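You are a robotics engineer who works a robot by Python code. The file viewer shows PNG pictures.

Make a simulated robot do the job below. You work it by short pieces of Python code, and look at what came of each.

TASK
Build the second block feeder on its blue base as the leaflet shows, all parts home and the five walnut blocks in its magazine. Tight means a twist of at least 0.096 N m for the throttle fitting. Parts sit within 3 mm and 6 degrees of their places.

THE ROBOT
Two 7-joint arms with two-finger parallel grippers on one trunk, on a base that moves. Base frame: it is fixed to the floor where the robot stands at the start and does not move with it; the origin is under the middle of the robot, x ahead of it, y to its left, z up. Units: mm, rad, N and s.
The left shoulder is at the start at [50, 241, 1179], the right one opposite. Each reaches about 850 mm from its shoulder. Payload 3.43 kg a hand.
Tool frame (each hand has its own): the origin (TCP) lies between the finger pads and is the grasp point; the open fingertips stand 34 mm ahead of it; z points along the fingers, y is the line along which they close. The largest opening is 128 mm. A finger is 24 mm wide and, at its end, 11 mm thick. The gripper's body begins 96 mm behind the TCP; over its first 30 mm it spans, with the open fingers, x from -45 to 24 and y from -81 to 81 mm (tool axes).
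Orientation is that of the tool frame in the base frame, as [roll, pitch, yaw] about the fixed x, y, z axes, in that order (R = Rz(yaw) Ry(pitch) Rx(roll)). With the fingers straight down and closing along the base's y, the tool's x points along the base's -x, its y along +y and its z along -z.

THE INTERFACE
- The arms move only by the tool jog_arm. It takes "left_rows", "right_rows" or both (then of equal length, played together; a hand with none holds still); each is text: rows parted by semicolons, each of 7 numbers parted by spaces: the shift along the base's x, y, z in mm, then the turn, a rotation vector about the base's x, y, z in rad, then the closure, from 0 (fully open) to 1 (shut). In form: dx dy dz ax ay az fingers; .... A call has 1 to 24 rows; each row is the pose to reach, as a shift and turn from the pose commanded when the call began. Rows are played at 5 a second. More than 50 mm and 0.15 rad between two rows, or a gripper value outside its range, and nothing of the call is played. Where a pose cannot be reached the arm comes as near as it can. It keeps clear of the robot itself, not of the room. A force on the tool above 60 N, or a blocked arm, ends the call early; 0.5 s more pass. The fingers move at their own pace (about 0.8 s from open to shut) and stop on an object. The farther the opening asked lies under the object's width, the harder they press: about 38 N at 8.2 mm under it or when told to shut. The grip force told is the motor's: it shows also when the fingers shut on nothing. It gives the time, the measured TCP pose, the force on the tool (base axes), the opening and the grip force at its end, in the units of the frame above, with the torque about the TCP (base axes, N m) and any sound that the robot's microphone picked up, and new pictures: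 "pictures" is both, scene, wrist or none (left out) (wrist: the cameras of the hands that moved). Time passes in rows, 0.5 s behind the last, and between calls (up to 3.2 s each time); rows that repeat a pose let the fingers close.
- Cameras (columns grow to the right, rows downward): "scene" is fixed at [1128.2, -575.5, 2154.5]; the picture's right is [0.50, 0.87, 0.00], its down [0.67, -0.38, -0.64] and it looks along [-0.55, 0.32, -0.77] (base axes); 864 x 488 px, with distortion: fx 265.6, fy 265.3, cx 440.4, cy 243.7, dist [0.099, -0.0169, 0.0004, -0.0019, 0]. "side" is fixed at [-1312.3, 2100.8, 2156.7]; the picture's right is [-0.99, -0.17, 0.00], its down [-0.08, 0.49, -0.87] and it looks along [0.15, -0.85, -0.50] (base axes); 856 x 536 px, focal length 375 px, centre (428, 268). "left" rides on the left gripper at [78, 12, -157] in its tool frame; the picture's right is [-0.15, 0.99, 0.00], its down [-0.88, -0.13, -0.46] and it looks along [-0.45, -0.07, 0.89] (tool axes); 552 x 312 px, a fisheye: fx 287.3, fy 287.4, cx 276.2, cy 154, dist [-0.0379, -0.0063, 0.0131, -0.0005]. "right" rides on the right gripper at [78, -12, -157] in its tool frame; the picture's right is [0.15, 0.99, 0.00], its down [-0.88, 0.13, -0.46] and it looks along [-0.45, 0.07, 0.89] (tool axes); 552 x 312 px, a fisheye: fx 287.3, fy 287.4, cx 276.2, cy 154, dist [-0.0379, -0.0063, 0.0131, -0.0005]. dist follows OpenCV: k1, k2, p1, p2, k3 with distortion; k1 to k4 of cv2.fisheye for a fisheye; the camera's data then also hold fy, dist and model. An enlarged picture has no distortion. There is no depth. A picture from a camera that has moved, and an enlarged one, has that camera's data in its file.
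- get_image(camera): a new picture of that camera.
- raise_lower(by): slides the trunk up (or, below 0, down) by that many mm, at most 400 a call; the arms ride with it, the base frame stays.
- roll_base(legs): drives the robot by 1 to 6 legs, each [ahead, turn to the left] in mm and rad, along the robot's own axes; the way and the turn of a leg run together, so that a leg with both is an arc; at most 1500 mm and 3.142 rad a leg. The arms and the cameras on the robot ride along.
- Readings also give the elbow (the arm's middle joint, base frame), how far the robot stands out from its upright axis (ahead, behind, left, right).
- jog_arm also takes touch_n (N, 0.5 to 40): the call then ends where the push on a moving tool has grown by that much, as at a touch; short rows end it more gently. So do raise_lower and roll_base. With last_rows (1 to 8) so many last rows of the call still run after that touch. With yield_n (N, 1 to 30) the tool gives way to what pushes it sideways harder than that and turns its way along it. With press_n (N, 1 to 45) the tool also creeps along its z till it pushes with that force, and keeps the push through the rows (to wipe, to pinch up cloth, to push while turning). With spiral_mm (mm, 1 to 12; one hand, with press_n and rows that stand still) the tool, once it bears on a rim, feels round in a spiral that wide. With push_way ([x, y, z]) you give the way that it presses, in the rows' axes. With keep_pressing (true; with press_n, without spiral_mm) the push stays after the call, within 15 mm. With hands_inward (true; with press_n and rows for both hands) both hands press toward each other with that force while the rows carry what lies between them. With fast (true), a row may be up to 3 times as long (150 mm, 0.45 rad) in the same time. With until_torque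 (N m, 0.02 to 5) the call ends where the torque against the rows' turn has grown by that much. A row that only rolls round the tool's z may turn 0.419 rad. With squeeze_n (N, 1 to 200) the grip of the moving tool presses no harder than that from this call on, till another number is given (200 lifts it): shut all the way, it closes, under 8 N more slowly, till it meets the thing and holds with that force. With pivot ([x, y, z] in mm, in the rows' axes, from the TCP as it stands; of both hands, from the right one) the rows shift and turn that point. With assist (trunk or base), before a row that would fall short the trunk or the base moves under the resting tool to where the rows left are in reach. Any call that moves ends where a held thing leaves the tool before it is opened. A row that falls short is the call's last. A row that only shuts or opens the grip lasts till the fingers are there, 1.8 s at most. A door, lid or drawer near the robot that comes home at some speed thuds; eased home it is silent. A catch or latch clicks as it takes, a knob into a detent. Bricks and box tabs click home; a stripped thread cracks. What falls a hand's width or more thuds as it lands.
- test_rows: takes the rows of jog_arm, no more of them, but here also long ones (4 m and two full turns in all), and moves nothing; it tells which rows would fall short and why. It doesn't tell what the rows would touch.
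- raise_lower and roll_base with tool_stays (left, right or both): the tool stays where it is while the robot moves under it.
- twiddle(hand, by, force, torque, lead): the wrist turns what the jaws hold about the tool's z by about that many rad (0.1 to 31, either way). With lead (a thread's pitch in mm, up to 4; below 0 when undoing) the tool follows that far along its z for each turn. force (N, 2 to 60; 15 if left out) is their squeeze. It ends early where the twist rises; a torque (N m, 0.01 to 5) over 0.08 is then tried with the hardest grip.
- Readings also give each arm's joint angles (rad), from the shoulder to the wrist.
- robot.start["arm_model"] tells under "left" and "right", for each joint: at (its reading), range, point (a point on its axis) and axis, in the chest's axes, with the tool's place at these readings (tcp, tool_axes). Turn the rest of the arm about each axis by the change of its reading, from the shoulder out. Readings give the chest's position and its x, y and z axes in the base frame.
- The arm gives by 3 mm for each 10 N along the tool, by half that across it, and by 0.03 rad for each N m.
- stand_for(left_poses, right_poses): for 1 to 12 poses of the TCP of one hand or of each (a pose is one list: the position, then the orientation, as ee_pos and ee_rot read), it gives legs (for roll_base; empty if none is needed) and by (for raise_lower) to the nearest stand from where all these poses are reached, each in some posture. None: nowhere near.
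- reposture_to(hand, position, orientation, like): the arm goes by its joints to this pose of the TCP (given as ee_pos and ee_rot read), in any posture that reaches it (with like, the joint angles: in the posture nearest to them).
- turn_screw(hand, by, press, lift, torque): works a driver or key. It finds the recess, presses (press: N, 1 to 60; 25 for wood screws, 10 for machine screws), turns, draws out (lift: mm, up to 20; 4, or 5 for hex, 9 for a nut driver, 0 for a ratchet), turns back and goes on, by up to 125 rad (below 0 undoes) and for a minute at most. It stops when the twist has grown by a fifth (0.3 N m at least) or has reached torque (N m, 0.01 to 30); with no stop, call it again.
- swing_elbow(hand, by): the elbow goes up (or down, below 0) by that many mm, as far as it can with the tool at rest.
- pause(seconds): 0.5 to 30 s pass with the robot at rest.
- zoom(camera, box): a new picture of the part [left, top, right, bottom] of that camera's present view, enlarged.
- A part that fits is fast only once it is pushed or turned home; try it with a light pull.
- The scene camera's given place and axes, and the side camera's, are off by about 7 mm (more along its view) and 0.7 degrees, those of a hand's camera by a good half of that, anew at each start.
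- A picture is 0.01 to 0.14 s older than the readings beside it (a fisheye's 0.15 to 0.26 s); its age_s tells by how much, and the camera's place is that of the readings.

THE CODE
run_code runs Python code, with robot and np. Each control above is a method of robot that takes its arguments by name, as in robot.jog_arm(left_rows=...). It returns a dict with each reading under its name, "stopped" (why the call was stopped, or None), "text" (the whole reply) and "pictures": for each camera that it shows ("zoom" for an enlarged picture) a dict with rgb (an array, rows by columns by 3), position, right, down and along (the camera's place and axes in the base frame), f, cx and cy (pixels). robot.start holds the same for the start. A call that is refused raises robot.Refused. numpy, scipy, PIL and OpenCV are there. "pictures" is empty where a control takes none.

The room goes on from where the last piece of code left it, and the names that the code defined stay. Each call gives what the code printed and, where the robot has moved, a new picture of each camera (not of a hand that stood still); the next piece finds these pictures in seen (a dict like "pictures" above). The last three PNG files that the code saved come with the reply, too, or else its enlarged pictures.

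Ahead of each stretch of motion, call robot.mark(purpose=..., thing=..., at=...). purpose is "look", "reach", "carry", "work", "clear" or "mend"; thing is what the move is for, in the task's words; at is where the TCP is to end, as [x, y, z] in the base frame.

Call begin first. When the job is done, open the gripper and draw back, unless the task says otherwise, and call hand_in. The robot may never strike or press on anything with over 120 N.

Request:
begin()

```text
The code runs in /workdir/runs/start0.
clock: 0.0
left_ee_pos: [408.5, 432.1, 1122.0]
left_ee_rot: [3.14, -0.001, -3.139]
left_contact_force: [0.3, -0.6, -0.1]
left_torque: [-0.01, 0.0, 0.05]
left_width: 127.9
left_grip_force: 0.0
left_joint angles: [-0.284, 2.135, 0.414, 1.649, 2.114, -1.599, 0.284]
left_elbow: [117.9, 496.6, 1340.3]
right_ee_pos: [304.2, 2.8, 1170.6]
right_ee_rot: [3.14, -0.002, -3.141]
right_contact_force: [-0.4, -0.1, -0.4]
right_torque: [-0.01, 0.0, -0.01]
right_width: 127.7
right_grip_force: 0.1
right_joint angles: [1.883, 0.145, -1.119, 1.756, -1.141, 1.974, -1.368]
right_elbow: [344.4, -268.4, 1281.4]
trunk travel left (down, up): [-350.0, 51.0]
robot x, y, heading: [3.8, -2.0, 0.007]
stands out: [453.0, 280.0, 568.0, 327.0]
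chest position: [-0.0, -0.3, 1178.2]
chest axes: [[1.0, 0.0, 0.0], [0.0, 1.0, 0.0], [0.0, 0.0, 1.0]]
at 0 s; pictures: scene, right, left, side
```

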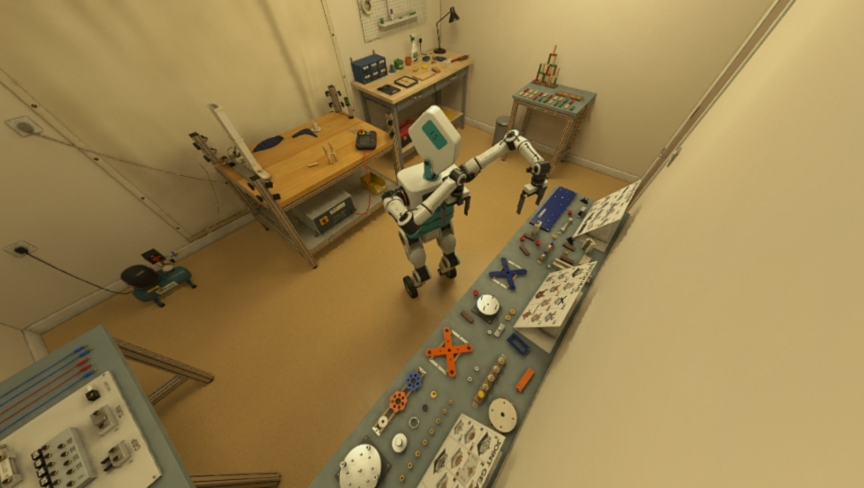

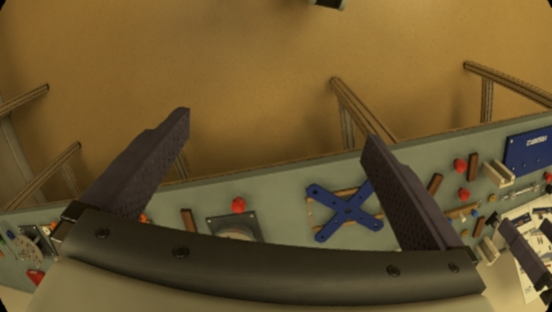

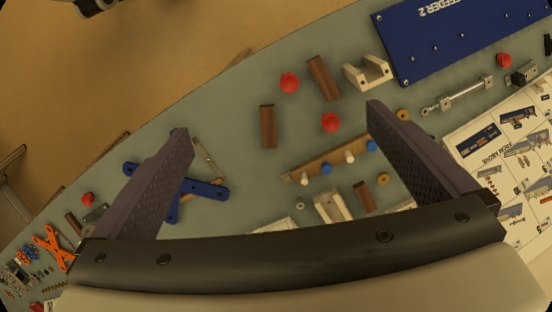

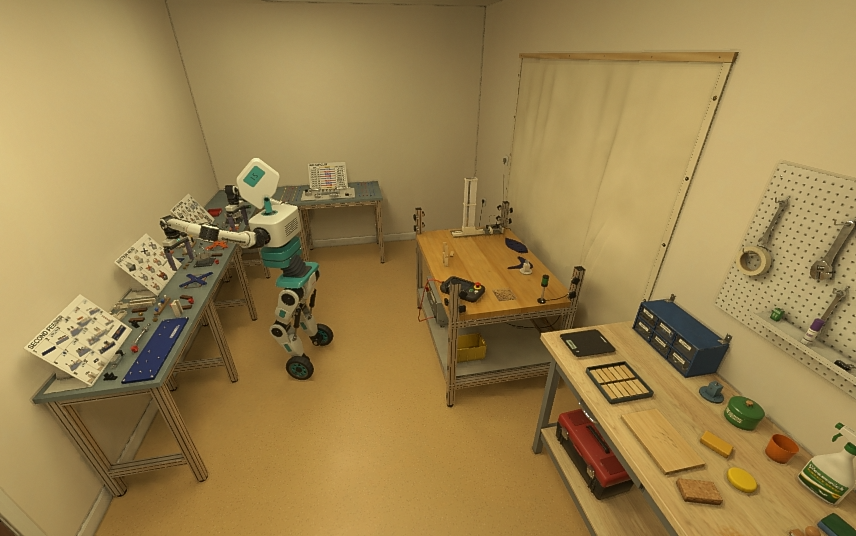

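```python
import os, json
from PIL import Image
print(robot.start.keys())
print(robot.start['arm_model'])
for k,v in robot.start['pictures'].items():
    print(k,{a:(b if a!='rgb' else b.shape) for a,b in v.items()})
z1=robot.zoom(camera='side',box=[15,285,155,395])
z2=robot.zoom(camera='scene',box=[500,165,650,285])
z3=robot.zoom(camera='side',box=[90,270,230,400])
print(z1['text'])
print({a:(b if a!='rgb' else b.shape) for a,b in z1['pictures']['zoom'].items()})
```

```text
dict_keys(['stopped', 'text', 'clock', 'left_ee_pos', 'left_ee_rot', 'left_contact_force', 'left_torque', 'left_width', 'left_grip_force', 'left_joint angles', 'left_elbow', 'right_ee_pos', 'right_ee_rot', 'right_contact_force', 'right_torque', 'right_width', 'right_grip_force', 'right_joint angles', 'right_elbow', 'trunk travel left (down, up)', 'robot x, y, heading', 'stands out', 'chest position', 'chest axes', 'pictures', 'arm_model'])
{'left': {'at': [-0.28414, 2.13506, 0.41329, 1.64934, 2.11412, -1.5989, 0.28519], 'range': [[-1.15192, 2.96706], [-0.40143, 2.56563], [-2.56563, 2.56563], [0.03491, 2.51327], [-2.86234, 2.86234], [-2.00713, 2.00713], [-3.00197, 3.00197]], 'point': [[50.0, 176.7, 0.0], [50.0, 241.1, 0.0], [63.9, 319.7, 47.7], [115.9, 498.8, 160.5], [212.6, 488.4, 173.6], [408.3, 431.2, 179.4], [408.3, 431.2, 124.4]], 'axis': [[0.0, -1.0, 0.0], [0.9599, 0.0, -0.2803], [-0.1499, -0.845, -0.5133], [0.1686, 0.4897, -0.8554], [-0.9595, 0.2803, -0.0286], [-0.2804, -0.9599, -0.0003], [-0.0005, -0.0002, 1.0]], 'slides': [False, False, False, False, False, False, False], 'tcp': [408.4, 431.3, -56.6], 'tool_axes': [[-1.0, -0.001, -0.0005], [-0.001, 1.0, 0.0002], [0.0005, 0.0002, -1.0]]}, 'right': {'at': [1.88321, 0.14486, -1.11806, 1.75632, -1.1411, 1.97379, -1.36904], 'range': [[-1.15192,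 2.96706], [-0.40143, 2.56563], [-2.56563, 2.56563], [0.03491, 2.51327], [-2.86234, 2.86234], [-2.00713, 2.00713], [-3.00197, 3.00197]], 'point': [[50.0, -176.8, 0.0], [50.0, -241.2, 0.0], [137.6, -254.6, 28.3], [341.7, -268.1, 103.4], [342.4, -181.1, 148.7], [304.8, 2.7, 228.8], [304.8, 2.7, 173.8]], 'axis': [[0.0, -1.0, 0.0], [0.3074, 0.0, -0.9516], [0.9416, -0.1444, 0.3042], [-0.3365, -0.4329, 0.8363], [-0.1844, 0.9012, 0.3923], [-0.9797, -0.2005, 0.0001], [-0.0001, 0.0001, -1.0]], 'slides': [False, False, False, False, False, False, False], 'tcp': [304.8, 2.7, -7.2], 'tool_axes': [[-1.0, -0.0001, 0.0001], [-0.0001, 1.0, 0.0001], [-0.0001, 0.0001, -1.0]]}}
scene {'position': array([1128.2, -575.5, 2154.5]), 'right': array([0.4976, 0.8674, 0.    ]), 'down': array([ 0.6681, -0.3833, -0.6378]), 'along': array([-0.5532,  0.3174, -0.7702]), 'f': 265.6, 'cx': 440.4, 'cy': 243.7, 'fy': 265.3, 'dist': array([ 0.099 , -0.0169,  0.0004, -0.0019,  0.    ]), 'model': 'radial', 'age_s': 0.046, 'rgb': (488, 864, 3)}
right {'position': array([ 227.2,   -9.5, 1328.4]), 'right': array([-1.476e-01,  9.890e-01,  1.000e-04]), 'down': array([0.8799, 0.1313, 0.4568]), 'along': array([ 0.4517,  0.0676, -0.8896]), 'f': 287.3, 'cx': 276.2, 'cy': 154.0, 'fy': 287.4, 'dist': array([-0.0379, -0.0063,  0.0131, -0.0005]), 'model': 'fisheye', 'age_s': 0.169, 'rgb': (312, 552, 3)}
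left {'position': array([ 332. ,  445. , 1277.4]), 'right': array([1.457e-01, 9.894e-01, 7.000e-04]), 'down': array([ 0.8807, -0.13  ,  0.4555]), 'along': array([ 0.4507, -0.0658, -0.8902]), 'f': 287.3, 'cx': 276.2, 'cy': 154.0, 'fy': 287.4, 'dist': array([-0.0379, -0.0063,  0.0131, -0.0005]), 'model': 'fisheye', 'age_s': 0.2, 'rgb': (312, 552, 3)}
side {'position': array([-1312.3,  2100.8,  2156.7]), 'right': array([-0.9858, -0.1679,  0.    ]), 'down': array([-0.0839,  0.4924, -0.8663]), 'along': array([ 0.1455, -0.854 , -0.4995]), 'f': 375.0, 'cx': 428.0, 'cy': 268.0, 'age_s': 0.038, 'rgb': (536, 856, 3)}
4.87 times; it has an f, cx and cy of its own
{'position': array([-1312.3,  2100.8,  2156.7]), 'right': array([-0.9858, -0.1679,  0.    ]), 'down': array([-0.0839,  0.4924, -0.8663]), 'along': array([ 0.1455, -0.854 , -0.4995]), 'f': 1827.1, 'cx': 2085.5, 'cy': -82.8, 'age_s': 0.038, 'rgb': (536, 856, 3)}
at 0 s; pictures: 002_zoom.png, 003_zoom.png, 004_zoom.png
```

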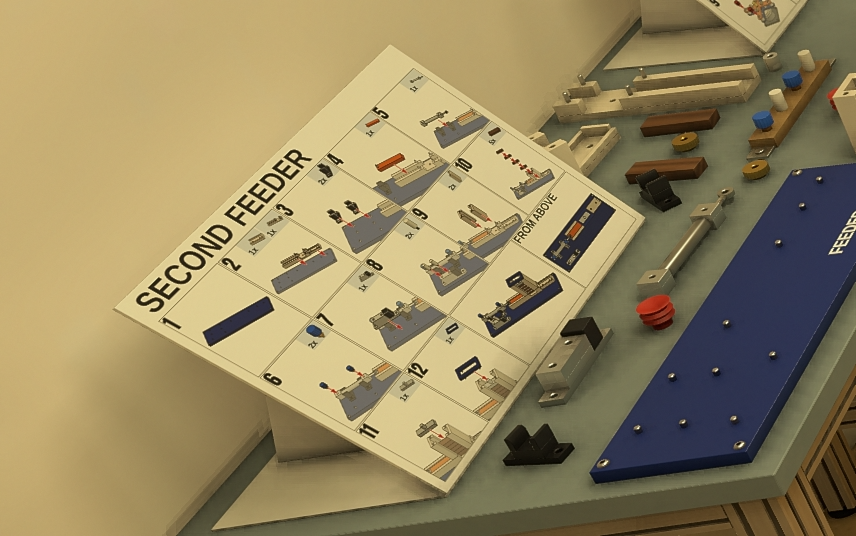

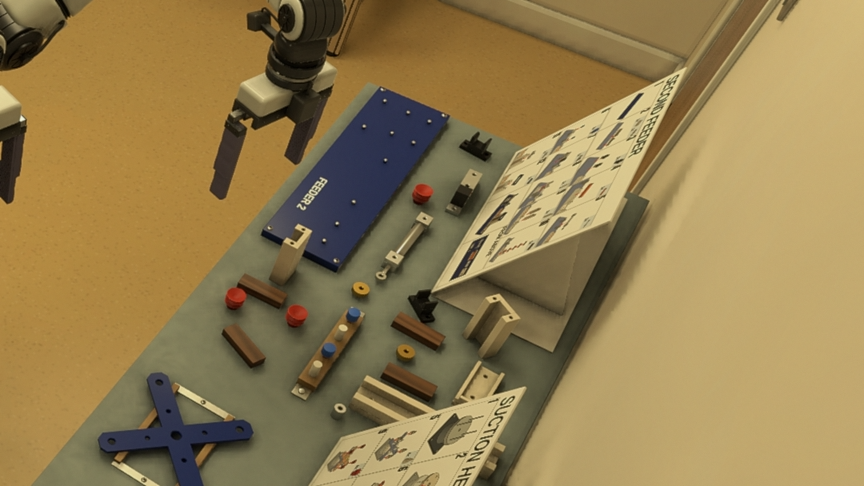

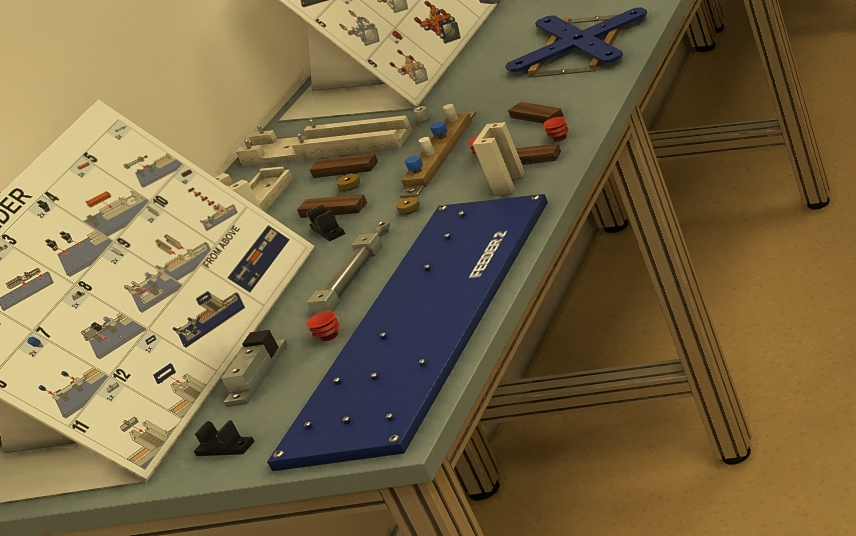

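```python
z1=robot.zoom(camera='left',box=[412,60,552,200])
z2=robot.zoom(camera='left',box=[240,30,460,230])
z3=robot.zoom(camera='left',box=[350,0,552,130])
print({a:(b if a!='rgb' else b.shape) for a,b in z1['pictures']['zoom'].items()})
```

```text
{'position': array([ 332. ,  445. , 1277.4]), 'right': array([1.457e-01, 9.894e-01, 7.000e-04]), 'down': array([ 0.8807, -0.13  ,  0.4555]), 'along': array([ 0.4507, -0.0658, -0.8902]), 'f': 490.3, 'cx': -254.1, 'cy': 349.5, 'age_s': 0.2, 'rgb': (552, 552, 3)}
at 0 s; pictures: 005_zoom.png, 006_zoom.png, 007_zoom.png
```

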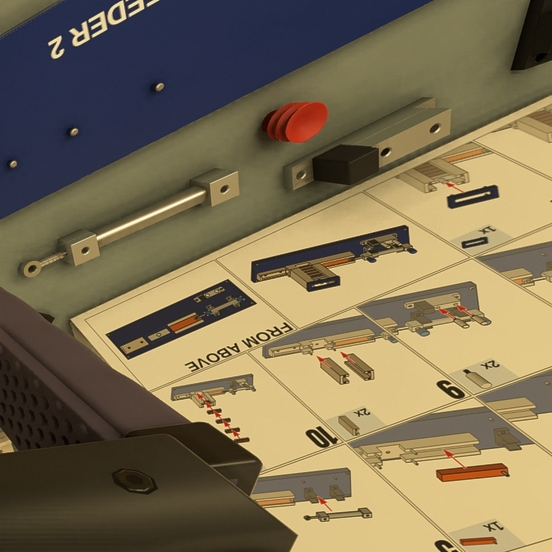

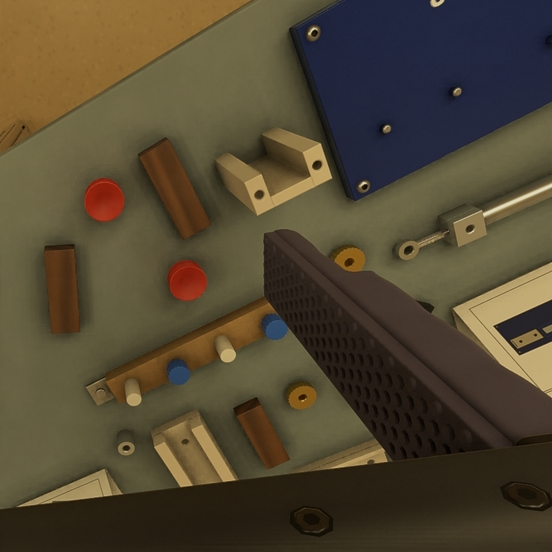

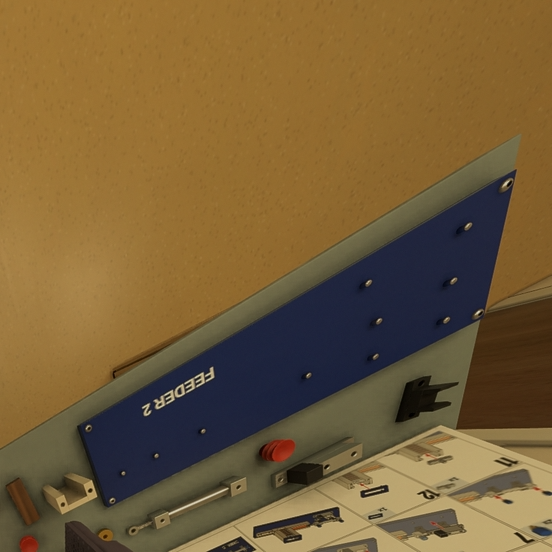

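```python
import cv2
from scipy.spatial.transform import Rotation as Rot
from scipy.optimize import least_squares
np.set_printoptions(suppress=True,precision=3,linewidth=160)
def Rm(c): return np.array([c['right'],c['down'],c['along']],float)
def proj(c,P):
    P=np.atleast_2d(np.array(P,float)); Q=(P-c['position'])@Rm(c).T
    m=c.get('model'); fy=c.get('fy',c['f'])
    if m=='fisheye':
        r=np.hypot(Q[:,0],Q[:,1]); th=np.arctan2(r,Q[:,2]); k=c['dist']
        td=th*(1+k[0]*th**2+k[1]*th**4+k[2]*th**6+k[3]*th**8)
        x=Q[:,0]/np.maximum(r,1e-9)*td;y=Q[:,1]/np.maximum(r,1e-9)*td
    else:
        x=Q[:,0]/Q[:,2];y=Q[:,1]/Q[:,2]
        if m=='radial':
            k1,k2,p1,p2,k3=c['dist'];r2=x*x+y*y;s=1+k1*r2+k2*r2**2+k3*r2**3
            x,y=x*s+2*p1*x*y+p2*(r2+2*x*x),y*s+p1*(r2+2*y*y)+2*p2*x*y
    return np.c_[c['f']*x+c['cx'],fy*y+c['cy']]
def ray(c,uv):
    m=c.get('model'); fy=c.get('fy',c['f'])
    K=np.array([[c['f'],0,c['cx']],[0,fy,c['cy']],[0,0,1.]])
    p=np.array(uv,float).reshape(1,1,2)
    if m=='fisheye': xy=cv2.fisheye.undistortPoints(p,K,np.array(c['dist'],float)).ravel()
    elif m=='radial': xy=cv2.undistortPointsIter(p,K,np.array(c['dist'],float),None,None,(3,100,1e-10)).ravel() if hasattr(cv2,'undistortPointsIter') else cv2.undistortPoints(p,K,np.array(c['dist'],float)).ravel()
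    else: xy=np.array([(uv[0]-c['cx'])/c['f'],(uv[1]-c['cy'])/fy])
    d=np.array([xy[0],xy[1],1])@Rm(c); return d/np.linalg.norm(d)
def onz(c,uv,z):
    d=ray(c,uv); return c['position']+d*(z-c['position'][2])/d[2]
def tri(*obs):
    A=np.zeros((3,3));b=np.zeros(3)
    for c,uv in obs:
        d=ray(c,uv);M=np.eye(3)-np.outer(d,d);A+=M;b+=M@c['position']
    P=np.linalg.solve(A,b)
    return P,[round(float(np.linalg.norm(np.cross(P-c['position'],ray(c,uv)))),2) for c,uv in obs]
def zoom(cam,box): return robot.zoom(camera=cam,box=[float(b) for b in box])['pictures']['zoom']
def save(a,name,s=1):
    if isinstance(a,dict): a=a['rgb']
    im=Image.fromarray(np.asarray(a).astype(np.uint8))
    if s!=1: im=im.resize((int(im.width*s),int(im.height*s)),Image.LANCZOS)
    im.save(name)
def rect(c,O,U,V,w,h):
    # plane picture: pixel (i,j) -> O+i*U+j*V
    ii,jj=np.meshgrid(np.arange(w),np.arange(h))
    P=np.array(O)+ii.reshape(-1,1)*np.array(U)+jj.reshape(-1,1)*np.array(V)
    uv=proj(c,P).astype(np.float32)
    return cv2.remap(c['rgb'],uv[:,0].reshape(h,w),uv[:,1].reshape(h,w),cv2.INTER_CUBIC)
S1=zoom('side',[15,285,155,395]); C1=zoom('scene',[500,165,650,285]); S2=zoom('side',[90,270,230,400])
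L1=zoom('left',[350,0,552,130])
for n,a,b,c in [('scrA',(383,90),(394,438),(507,184)),('scrB',(444,115),(278,454),(478,314)),('scrC',(336,263),(444,207),(112,501)),('scrD',(268,231),(539,198),(88,428))]:
    print(n,tri((C1,a),(S2,b),(L1,c)),tri((C1,a),(S2,b)))
print('leaflet',tri((C1,(684,69)),(S1,(113,308))),tri((C1,(622,220)),(S1,(390,44))),tri((C1,(432,292)),(S1,(646,216))),tri((C1,(517,152)),(S1,(446,493))))
La=zoom('side',[25,290,125,352]);Lb=zoom('side',[40,330,140,392])
```

```text
scrA (array([ 167.015, 1053.06 ,  833.518]), [21.22, 18.08, 10.5]) (array([ 158.903, 1059.1  ,  839.283]), [18.16, 18.16])
scrB (array([ 277.787, 1096.31 ,  833.552]), [21.72, 17.05, 12.32]) (array([ 267.422, 1103.594,  839.419]), [17.25, 17.25])
scrC (array([449.662, 658.137, 829.987]), [19.72, 18.14, 9.12]) (array([441.374, 666.514, 830.252]), [17.48, 17.48])
scrD (array([337.225, 614.49 , 827.098]), [20.99, 18.92, 7.9]) (array([329.766, 621.441, 827.928]), [18.96, 18.96])
leaflet (array([ 534.084, 1210.931, 1083.886]), [12.89, 12.89]) (array([ 703.505,  826.042, 1082.288]), [5.46, 5.46]) (array([560.213, 762.176, 822.68 ]), [15.07, 15.07]) (array([ 397.038, 1152.736,  827.169]), [14.79, 14.79])
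at 0 s; pictures: 011_zoom.png, 012_zoom.png, 013_zoom.png
```

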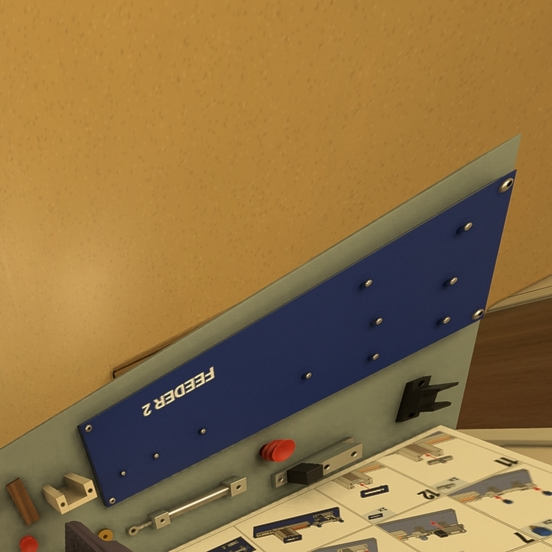

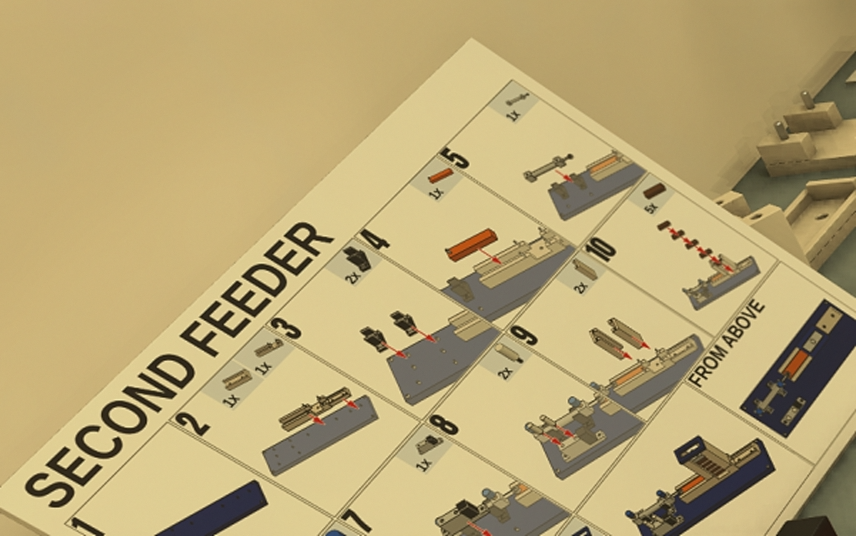

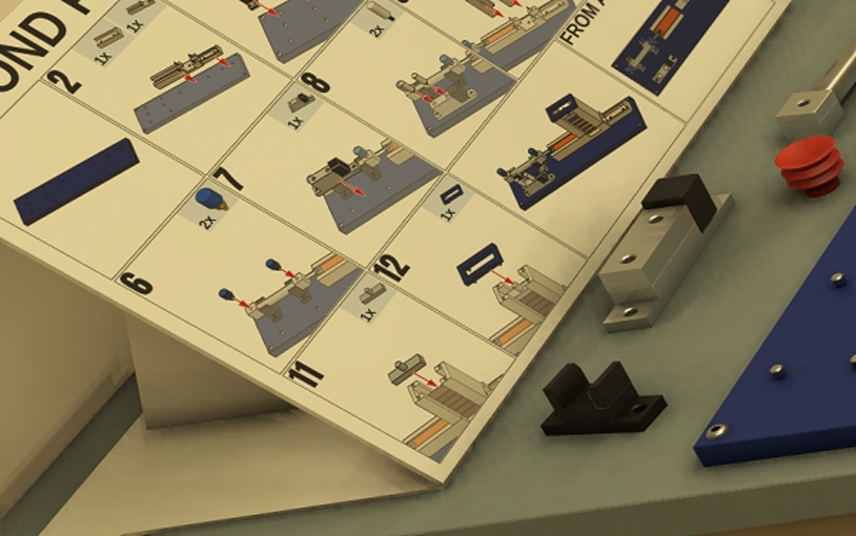

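```python
C2=zoom('scene',[440,270,584,351]);C3=zoom('scene',[430,330,574,411]);C4=zoom('scene',[490,215,634,296])
```

```text
at 0 s; pictures: 014_zoom.png, 015_zoom.png, 016_zoom.png
```

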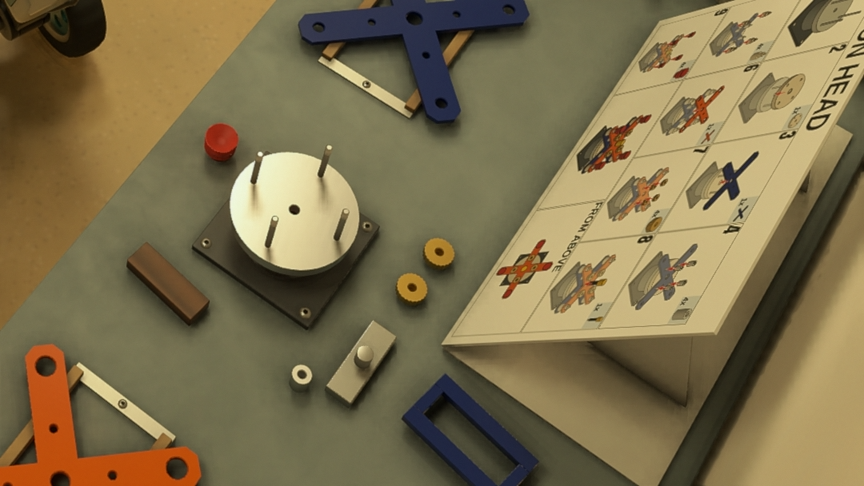

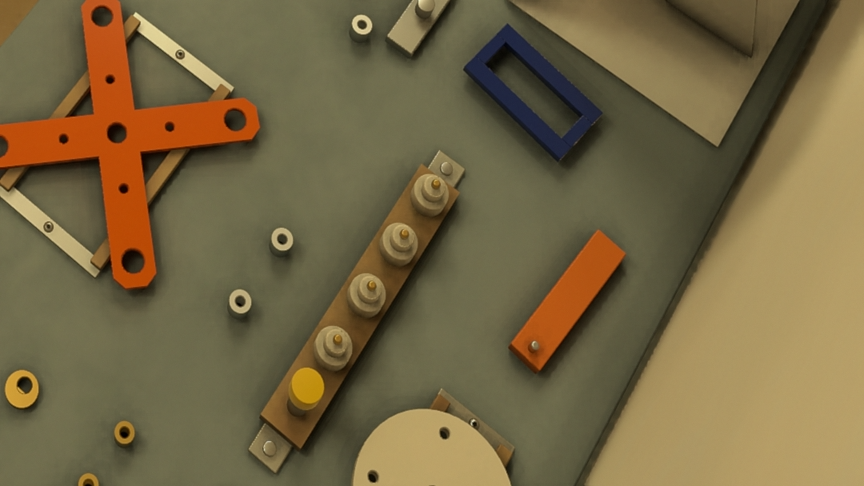

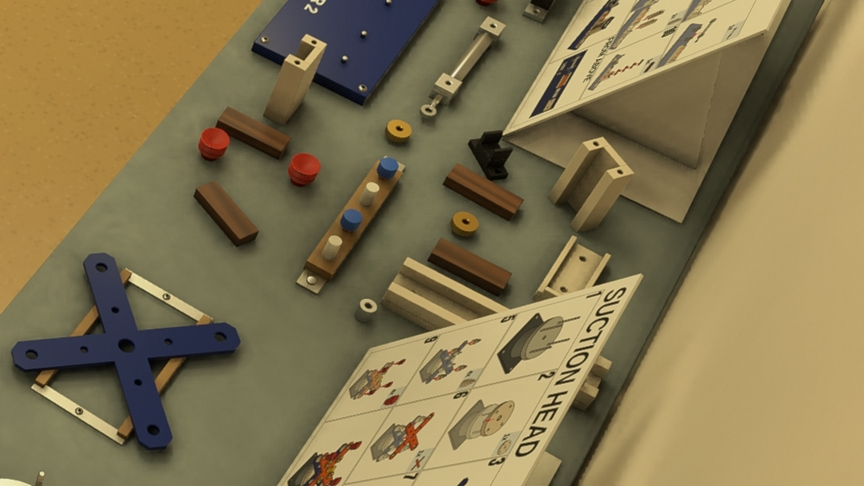

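```python
La=zoom('side',[20,290,140,392])
def homo(img,src,w,h):
    H=cv2.getPerspectiveTransform(np.float32(src),np.float32([[0,0],[w,0],[w,h],[0,h]]))
    return cv2.warpPerspective(img,H,(w,h),flags=cv2.INTER_LANCZOS4)
Lf=homo(S1['rgb'],[(113,308),(390,44),(646,216),(446,493)],1600,1130)
save(Lf,'leaf.png')
C5=zoom('scene',[330,360,530,488]);save(C5,'c5.png')
S3=zoom('side',[100,190,260,320]);save(S3,'s3.png')
```

```text
at 0 s; pictures: leaf.png, c5.png, s3.png
```

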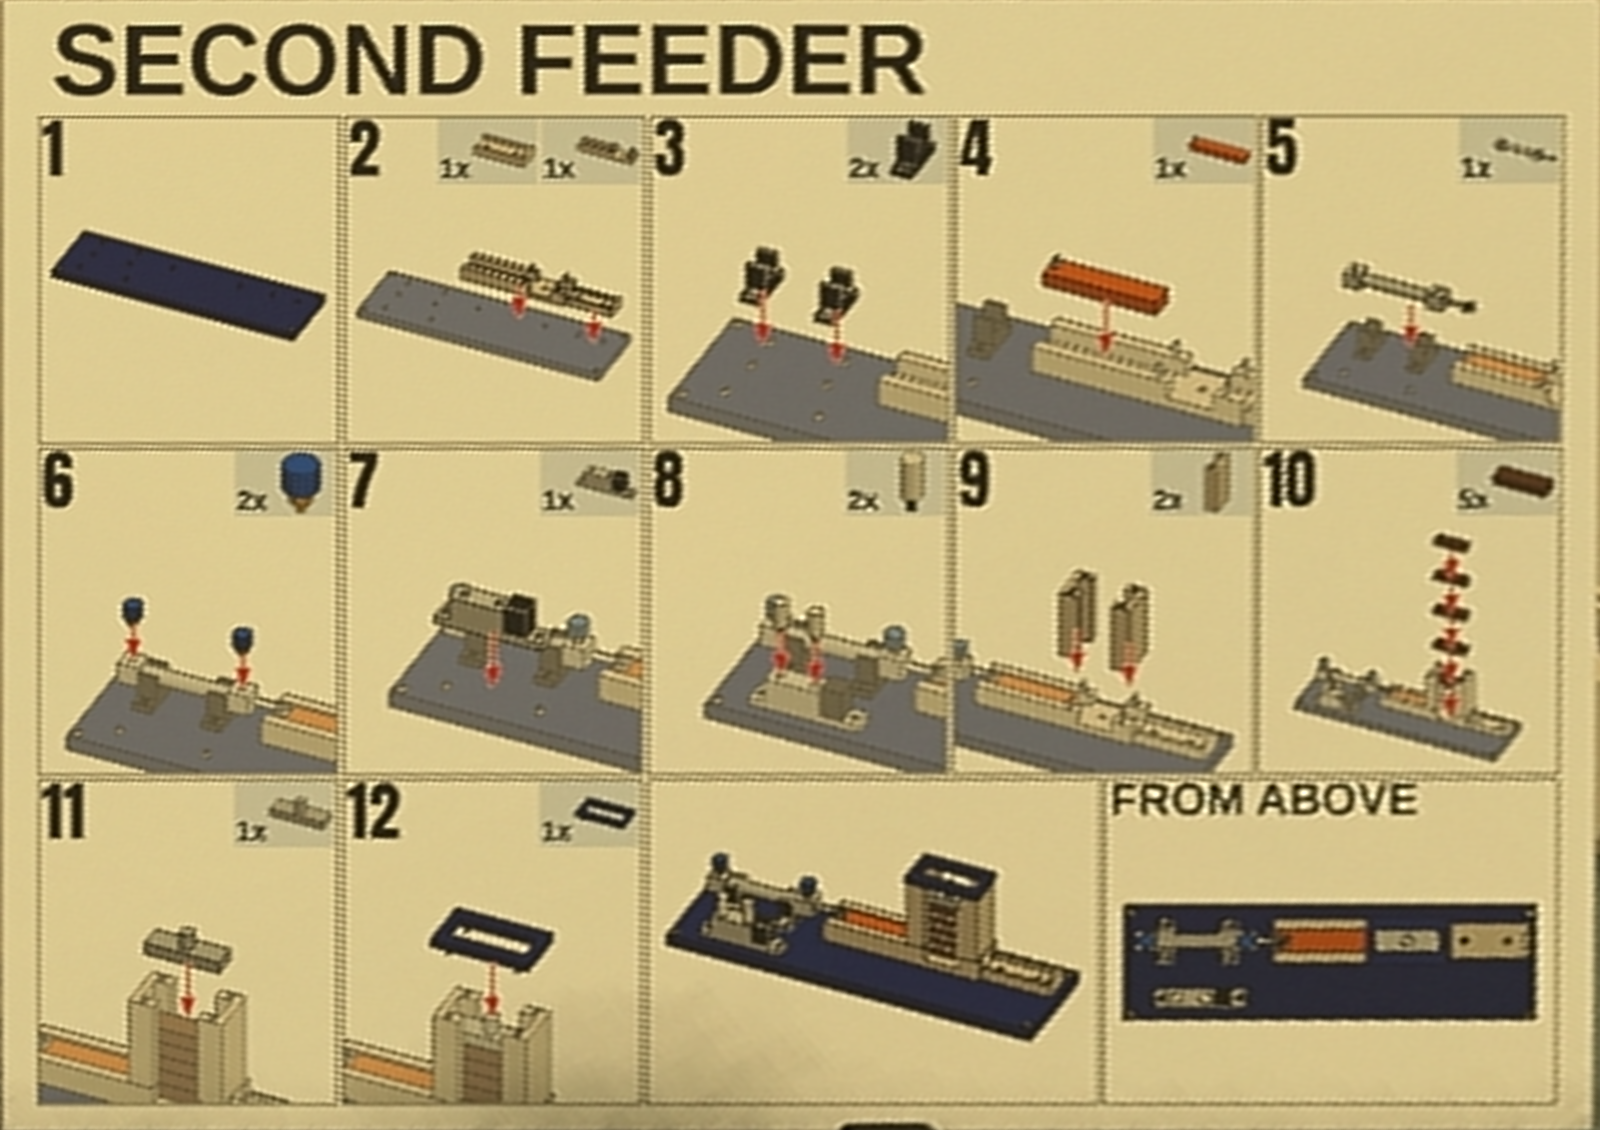

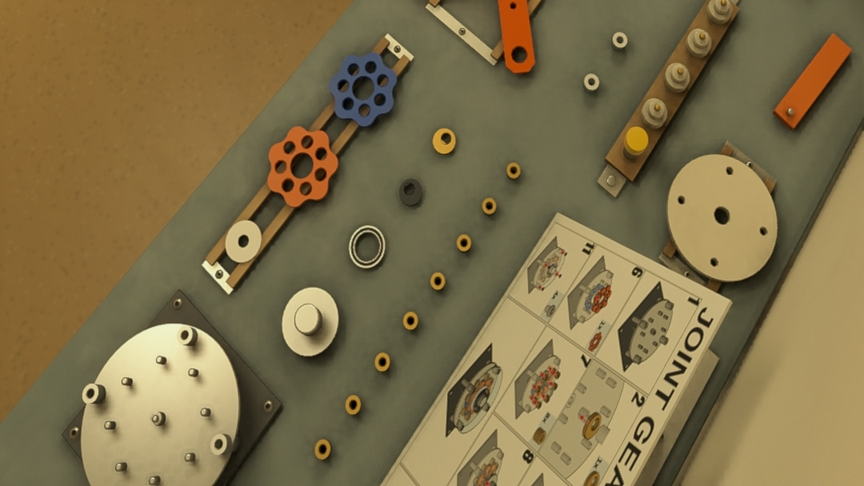

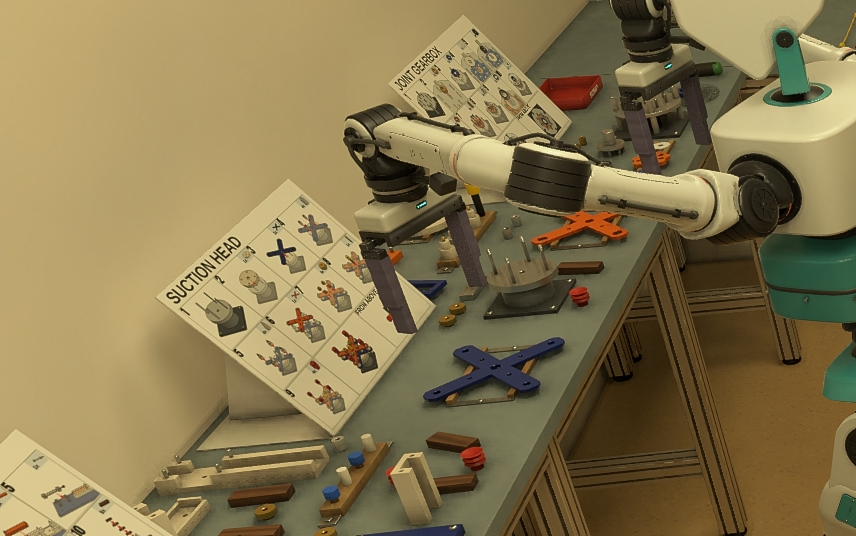

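```python
import time
ST=robot.start['pictures']
def zoom_at(cam,P,base=None,z=6.0):
    c=base or ST[cam]
    H,W=c['rgb'].shape[:2]
    u,v=proj(c,P)[0]
    w,h=W/z,H/z
    l=min(max(u-w/2,0),W-w); t=min(max(v-h/2,0),H-h)
    return zoom(cam,[l,t,l+w,t+h])
Z=zoom('left',[240,60,332,112]);print({a:(b if a!='rgb' else b.shape) for a,b in Z.items()})
Z2=zoom('left',[400,40,492,92]);print({a:(b if a!='rgb' else b.shape) for a,b in Z2.items()})
Z3=zoom('right',[290,160,400,250]);print({a:(b if a!='rgb' else b.shape) for a,b in Z3.items()})
```

```text
{'position': array([ 332. ,  445. , 1277.4]), 'right': array([0.146, 0.989, 0.001]), 'down': array([ 0.881, -0.13 ,  0.456]), 'along': array([ 0.451, -0.066, -0.89 ]), 'f': 1635.4, 'cx': 215.6, 'cy': 679.1, 'age_s': 0.2, 'rgb': (552, 552, 3)}
{'position': array([ 332. ,  445. , 1277.4]), 'right': array([0.146, 0.989, 0.001]), 'down': array([ 0.881, -0.13 ,  0.456]), 'along': array([ 0.451, -0.066, -0.89 ]), 'f': 948.8, 'cx': -448.7, 'cy': 652.2, 'age_s': 0.2, 'rgb': (552, 552, 3)}
{'position': array([ 227.2,   -9.5, 1328.4]), 'right': array([-0.148,  0.989,  0.   ]), 'down': array([0.88 , 0.131, 0.457]), 'along': array([ 0.452,  0.068, -0.89 ]), 'f': 1259.6, 'cx': -60.7, 'cy': 25.1, 'age_s': 0.169, 'rgb': (552, 552, 3)}
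at 0 s; pictures: 020_zoom.png, 021_zoom.png, 022_zoom.png
```

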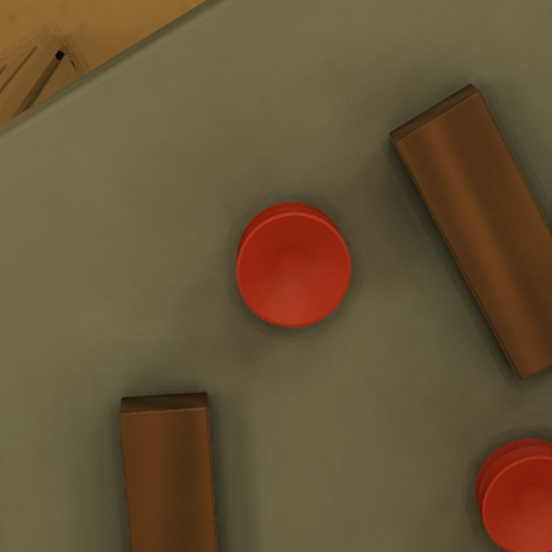

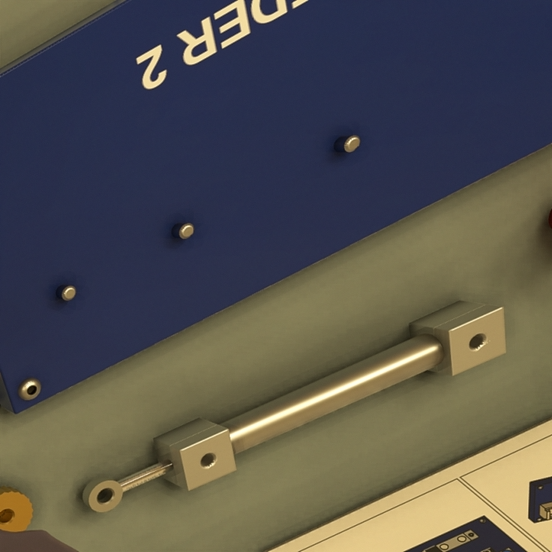

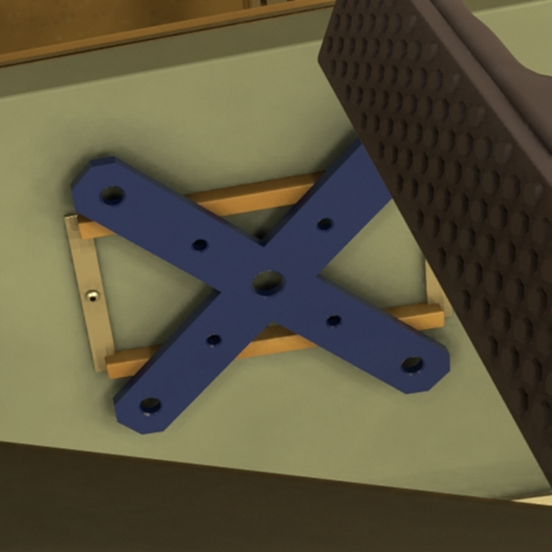

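```python
R1=zoom('right',[170,170,270,260]);R2=zoom('right',[430,120,530,220]);S4=zoom('side',[150,230,250,300])
```

```text
at 0 s; pictures: 023_zoom.png, 024_zoom.png, 025_zoom.png
```

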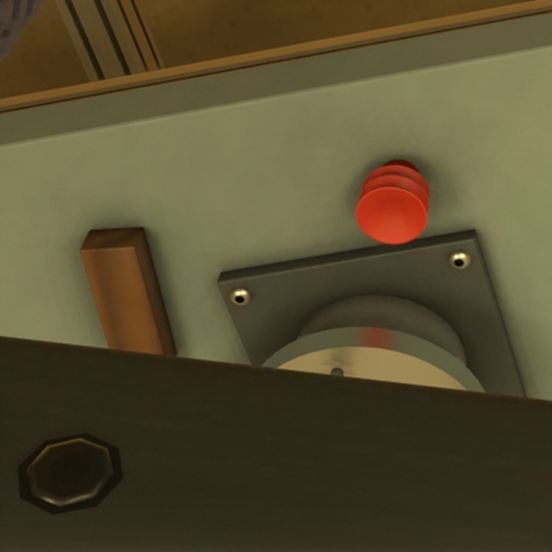

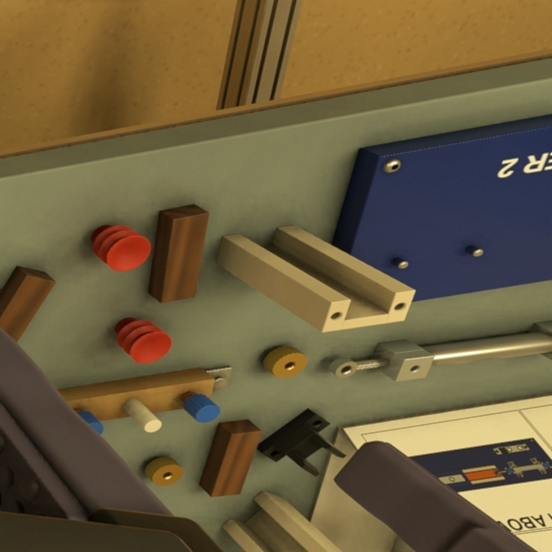

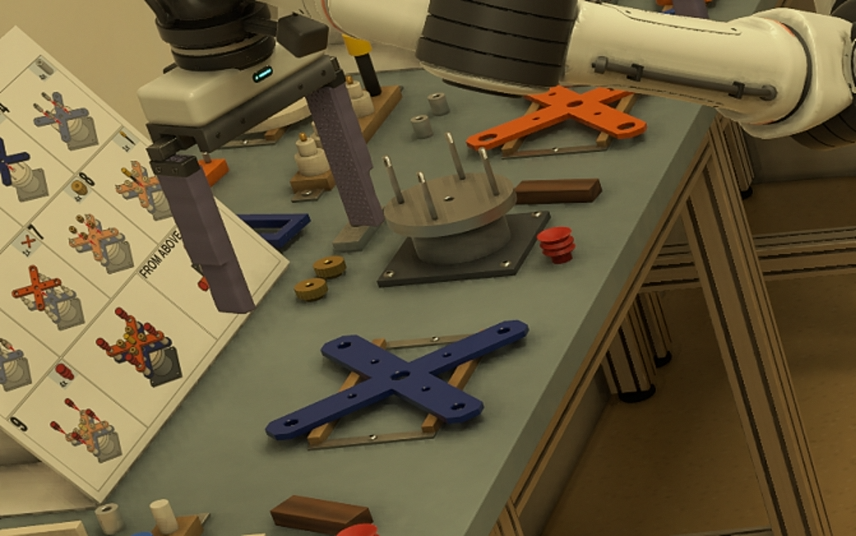

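```python
obs={
'scrA':[('scene',C1,(383,90)),('side',S2,(394,438)),('left',L1,(507,184))],
'scrB':[('scene',C1,(444,115)),('side',S2,(278,454)),('left',L1,(478,314))],
'scrC':[('scene',C4,(362,87)),('side',S2,(444,207)),('left',Z2,(30,389))],
'scrD':[('scene',C4,(265,40)),('side',S2,(539,198)),('left',L1,(88,428)),('right',R2,(392,166))],
'P1':[('scene',C4,(345,58)),('side',S2,(461,212)),('left',Z2,(68,293)),('right',R2,(403,264))],
'P2':[('scene',C4,(364,33)),('side',S2,(447,236)),('left',Z2,(186,231)),('right',R2,(477,252))],
'P3':[('scene',C1,(353,201)),('side',S2,(427,266)),('left',Z2,(352,143))],
'P4':[('scene',C1,(385,160)),('side',S2,(383,335)),('left',L1,(308,375))],
'port1':[('scene',C4,(448,83)),('side',S2,(368,240)),('left',Z2,(208,460)),('right',R2,(414,367))],
'port2':[('scene',C4,(492,25)),('side',S2,(320,297)),('left',Z2,(478,341))],
'cup1':[('scene',C4,(213,139)),('side',S2,(556,122)),('left',Z,(294,270)),('right',R2,(127,251))],
'nut':[('scene',C4,(399,128)),('side',S2,(407,202)),('right',R2,(288,364))],
'xc':[('scene',C4,(126,346)),('side',S4,(400,375)),('right',Z3,(267,282))],
'x1':[('scene',C4,(31,354)),('side',S4,(511,328)),('right',Z3,(112,194))],
'x2':[('scene',C4,(152,429)),('side',S4,(343,344)),('right',Z3,(150,405))],
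'x3':[('scene',C4,(220,338)),('side',S4,(287,423)),('right',Z3,(412,364))],
'cup5':[('scene',C2,(221,138)),('side',S4,(555,234)),('right',R1,(393,214))],
'sq1':[('scene',C2,(206,243)),('side',S4,(539,215)),('right',R1,(240,297))],
'tipR':[('scene',C1,(219,196))],
'tipL':[('scene',C1,(293,161)),('side',S4,(236,309))],
}
known={'tipR':np.array([408.5,362.6,1088]),'tipL':np.array([408.5,501.6,1088])}
cams=['scene','side','left','right']
def corr(c,d):
    c=dict(c);Rr=Rot.from_rotvec(d[3:]).as_matrix()
    c['position']=c['position']+d[:3]
    for k in('right','down','along'): c[k]=Rr@c[k]
    return c
names=[n for n in obs if n not in known]
P0=np.array([tri(*[(c,uv) for _,c,uv in obs[n]])[0] for n in names])
def res(x):
    D=dict(zip(cams,x[:24].reshape(4,6)));P=dict(zip(names,x[24:].reshape(-1,3)));P.update(known);r=[]
    for n in obs:
        for k,c,uv in obs[n]: r+=list((proj(corr(c,D[k]),P[n])[0]-uv)/(1.0 if n not in known else 3))
    for k in cams:
        s=1 if k in('scene','side') else .55
        r+=list(D[k][:3]/(7*s))+list(D[k][3:]/(0.009*s))
    zs=[P[n][2] for n in('scrA','scrB','scrC','scrD')];r+=list((zs-np.mean(zs))/0.2)
    zs=[P[n][2] for n in('xc','x1','x2','x3')];r+=list((zs-np.mean(zs))/0.2)
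    zs=[P[n][2] for n in('cup1','cup5')];r+=list((zs-np.mean(zs))/0.3)
    return np.array(r)
sol=least_squares(res,np.r_[np.zeros(24),P0.ravel()],x_scale=np.r_[np.tile([1,1,1,.001,.001,.001],4),np.ones(P0.size)])
DC=dict(zip(cams,sol.x[:24].reshape(4,6)));PT=dict(zip(names,sol.x[24:].reshape(-1,3)))
print(np.sqrt(np.mean(sol.fun**2)),np.abs(sol.fun).max())
for k in DC:print(k,DC[k][:3],np.degrees(DC[k][3:]))
for n in PT:print(n,PT[n])
print(np.linalg.norm(PT['scrA']-PT['scrD']),np.linalg.norm(PT['scrB']-PT['scrC']),np.linalg.norm(PT['scrA']-PT['scrB']),np.linalg.norm(PT['scrC']-PT['scrD']))
d=PT['scrA']-PT['scrD']+PT['scrB']-PT['scrC'];print(np.arctan2(d[1],d[0])-np.pi/2)
```

```text
0.759412357535763 3.2704230156059566
scene [4.756 5.378 5.46 ] [-0.286 -0.35  -0.397]
side [ 1.268 -5.147 -4.203] [-0.417 -0.038 -0.362]
left [-1.427 -1.825  2.743] [ 0.074  0.037 -0.346]
right [-5.839 -4.099 -1.689] [-0.197 -0.041  0.307]
scrA [ 178.398 1038.926  837.333]
scrB [ 289.661 1080.495  837.29 ]
scrC [453.511 647.62  837.293]
scrD [343.127 604.976 837.233]
P1 [413.053 659.015 841.862]
P2 [395.311 706.533 841.053]
P3 [371.311 767.703 842.238]
P4 [324.083 892.304 841.321]
port1 [498.477 730.896 841.556]
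port2 [461.275 841.969 841.001]
cup1 [432.995 449.164 845.481]
nut [516.765 642.043 833.547]
xc [587.464 204.294 834.086]
x1 [546.945 117.077 834.218]
x2 [674.122 165.688 834.193]
x3 [627.25  291.526 834.054]
cup5 [605.166 -37.237 845.394]
sq1 [ 677.09  -102.723  827.011]
464.16370121897376 462.84786549599636 118.77460986073753 118.33561216459198
0.3623249668738473
at 0 s; pictures: none, as the robot has not moved
```

```python
TH=0.3623
def setTH(t):
    global TH,RB,EA,EB
    TH=t;RB=Rot.from_euler('z',TH).as_matrix();EA,EB=RB[:,0],RB[:,1]
setTH(TH)
EZ=np.array([0,0,1.])
def W(p): return np.array(p,float)@RB.T   # bench -> base frame
def B(p): return np.array(p,float)@RB     # base -> bench
def cc(k,c): return corr(c,DC[k])
def ortho(cs,a0,a1,b0,b1,z,s=2.0,grid=50,name=None):
    # view as the robot facing the bench sees it: up = +a, left = +b
    w=int((b1-b0)*s);h=int((a1-a0)*s)
    ii,jj=np.meshgrid(np.arange(w),np.arange(h))
    P=W(np.c_[a1-jj.ravel()/s,b1-ii.ravel()/s,np.full(w*h,z)])
    out=np.zeros((h,w,3),np.uint8)
    for c in (cs if isinstance(cs,list) else [cs]):
        uv=proj(c,P).astype(np.float32);H,Wd=c['rgb'].shape[:2]
        ok=((uv[:,0]>1)&(uv[:,0]<Wd-2)&(uv[:,1]>1)&(uv[:,1]<H-2)&((P-c['position'])@c['along']>0)).reshape(h,w)
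        im=cv2.remap(c['rgb'],uv[:,0].reshape(h,w),uv[:,1].reshape(h,w),cv2.INTER_CUBIC)
        out[ok]=im[ok]
    if grid:
        for a in np.arange(np.ceil(a0/grid)*grid,a1,grid):
            y=int(round((a1-a)*s));out[y:y+1,::4]=255;cv2.putText(out,'%d'%a,(2,y-2),0,0.4,(255,255,0),1)
        for b in np.arange(np.ceil(b0/grid)*grid,b1,grid):
            x=int(round((b1-b)*s));out[::4,x:x+1]=255;cv2.putText(out,'%d'%b,(x+2,12),0,0.4,(0,255,255),1)
    if name: save(out,name)
    return out
for n in PT:print(n,B(PT[n]))
SCN=[cc('scene',zoom_at('scene',W([a,b,830]))) for a,b in[(650,800),(850,700),(650,550),(850,450),(620,300),(800,300),(650,0),(650,-200),(800,-250),(650,-400),(850,-400),(850,-550),(650,-600)]]
ortho(SCN,480,1080,100,950,830,s=1.8,name='m1.png');ortho(SCN,480,1080,-750,100,830,s=1.8,name='m2.png')
SD=[cc('side',zoom_at('side',W([a,b,830]))) for a,b in[(650,800),(900,400),(650,400)]]
ortho(SD,480,1080,100,950,830,s=1.8,name='m3.png');
```

```text
scrA [535.04  908.254 837.333]
scrB [653.813 907.691 837.29 ]
scrC [653.604 444.843 837.293]
scrD [535.271 444.09  837.233]
P1 [619.811 469.838 841.862]
P2 [620.062 520.559 841.053]
P3 [619.301 586.264 842.238]
P4 [619.301 719.516 841.321]
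port1 [725.167 506.776 841.556]
port2 [729.746 623.824 841.001]
cup1 [564.082 266.541 845.481]
nut [710.776 417.209 833.547]
xc [621.736 -17.18  834.086]
x1 [552.934 -84.375 834.218]
x2 [689.085 -83.994 834.193]
x3 [689.856  50.288 834.054]
cup5 [ 552.684 -249.307  845.394]
sq1 [ 596.728 -336.033  827.011]
at 0 s; pictures: m1.png, m2.png, m3.png
```

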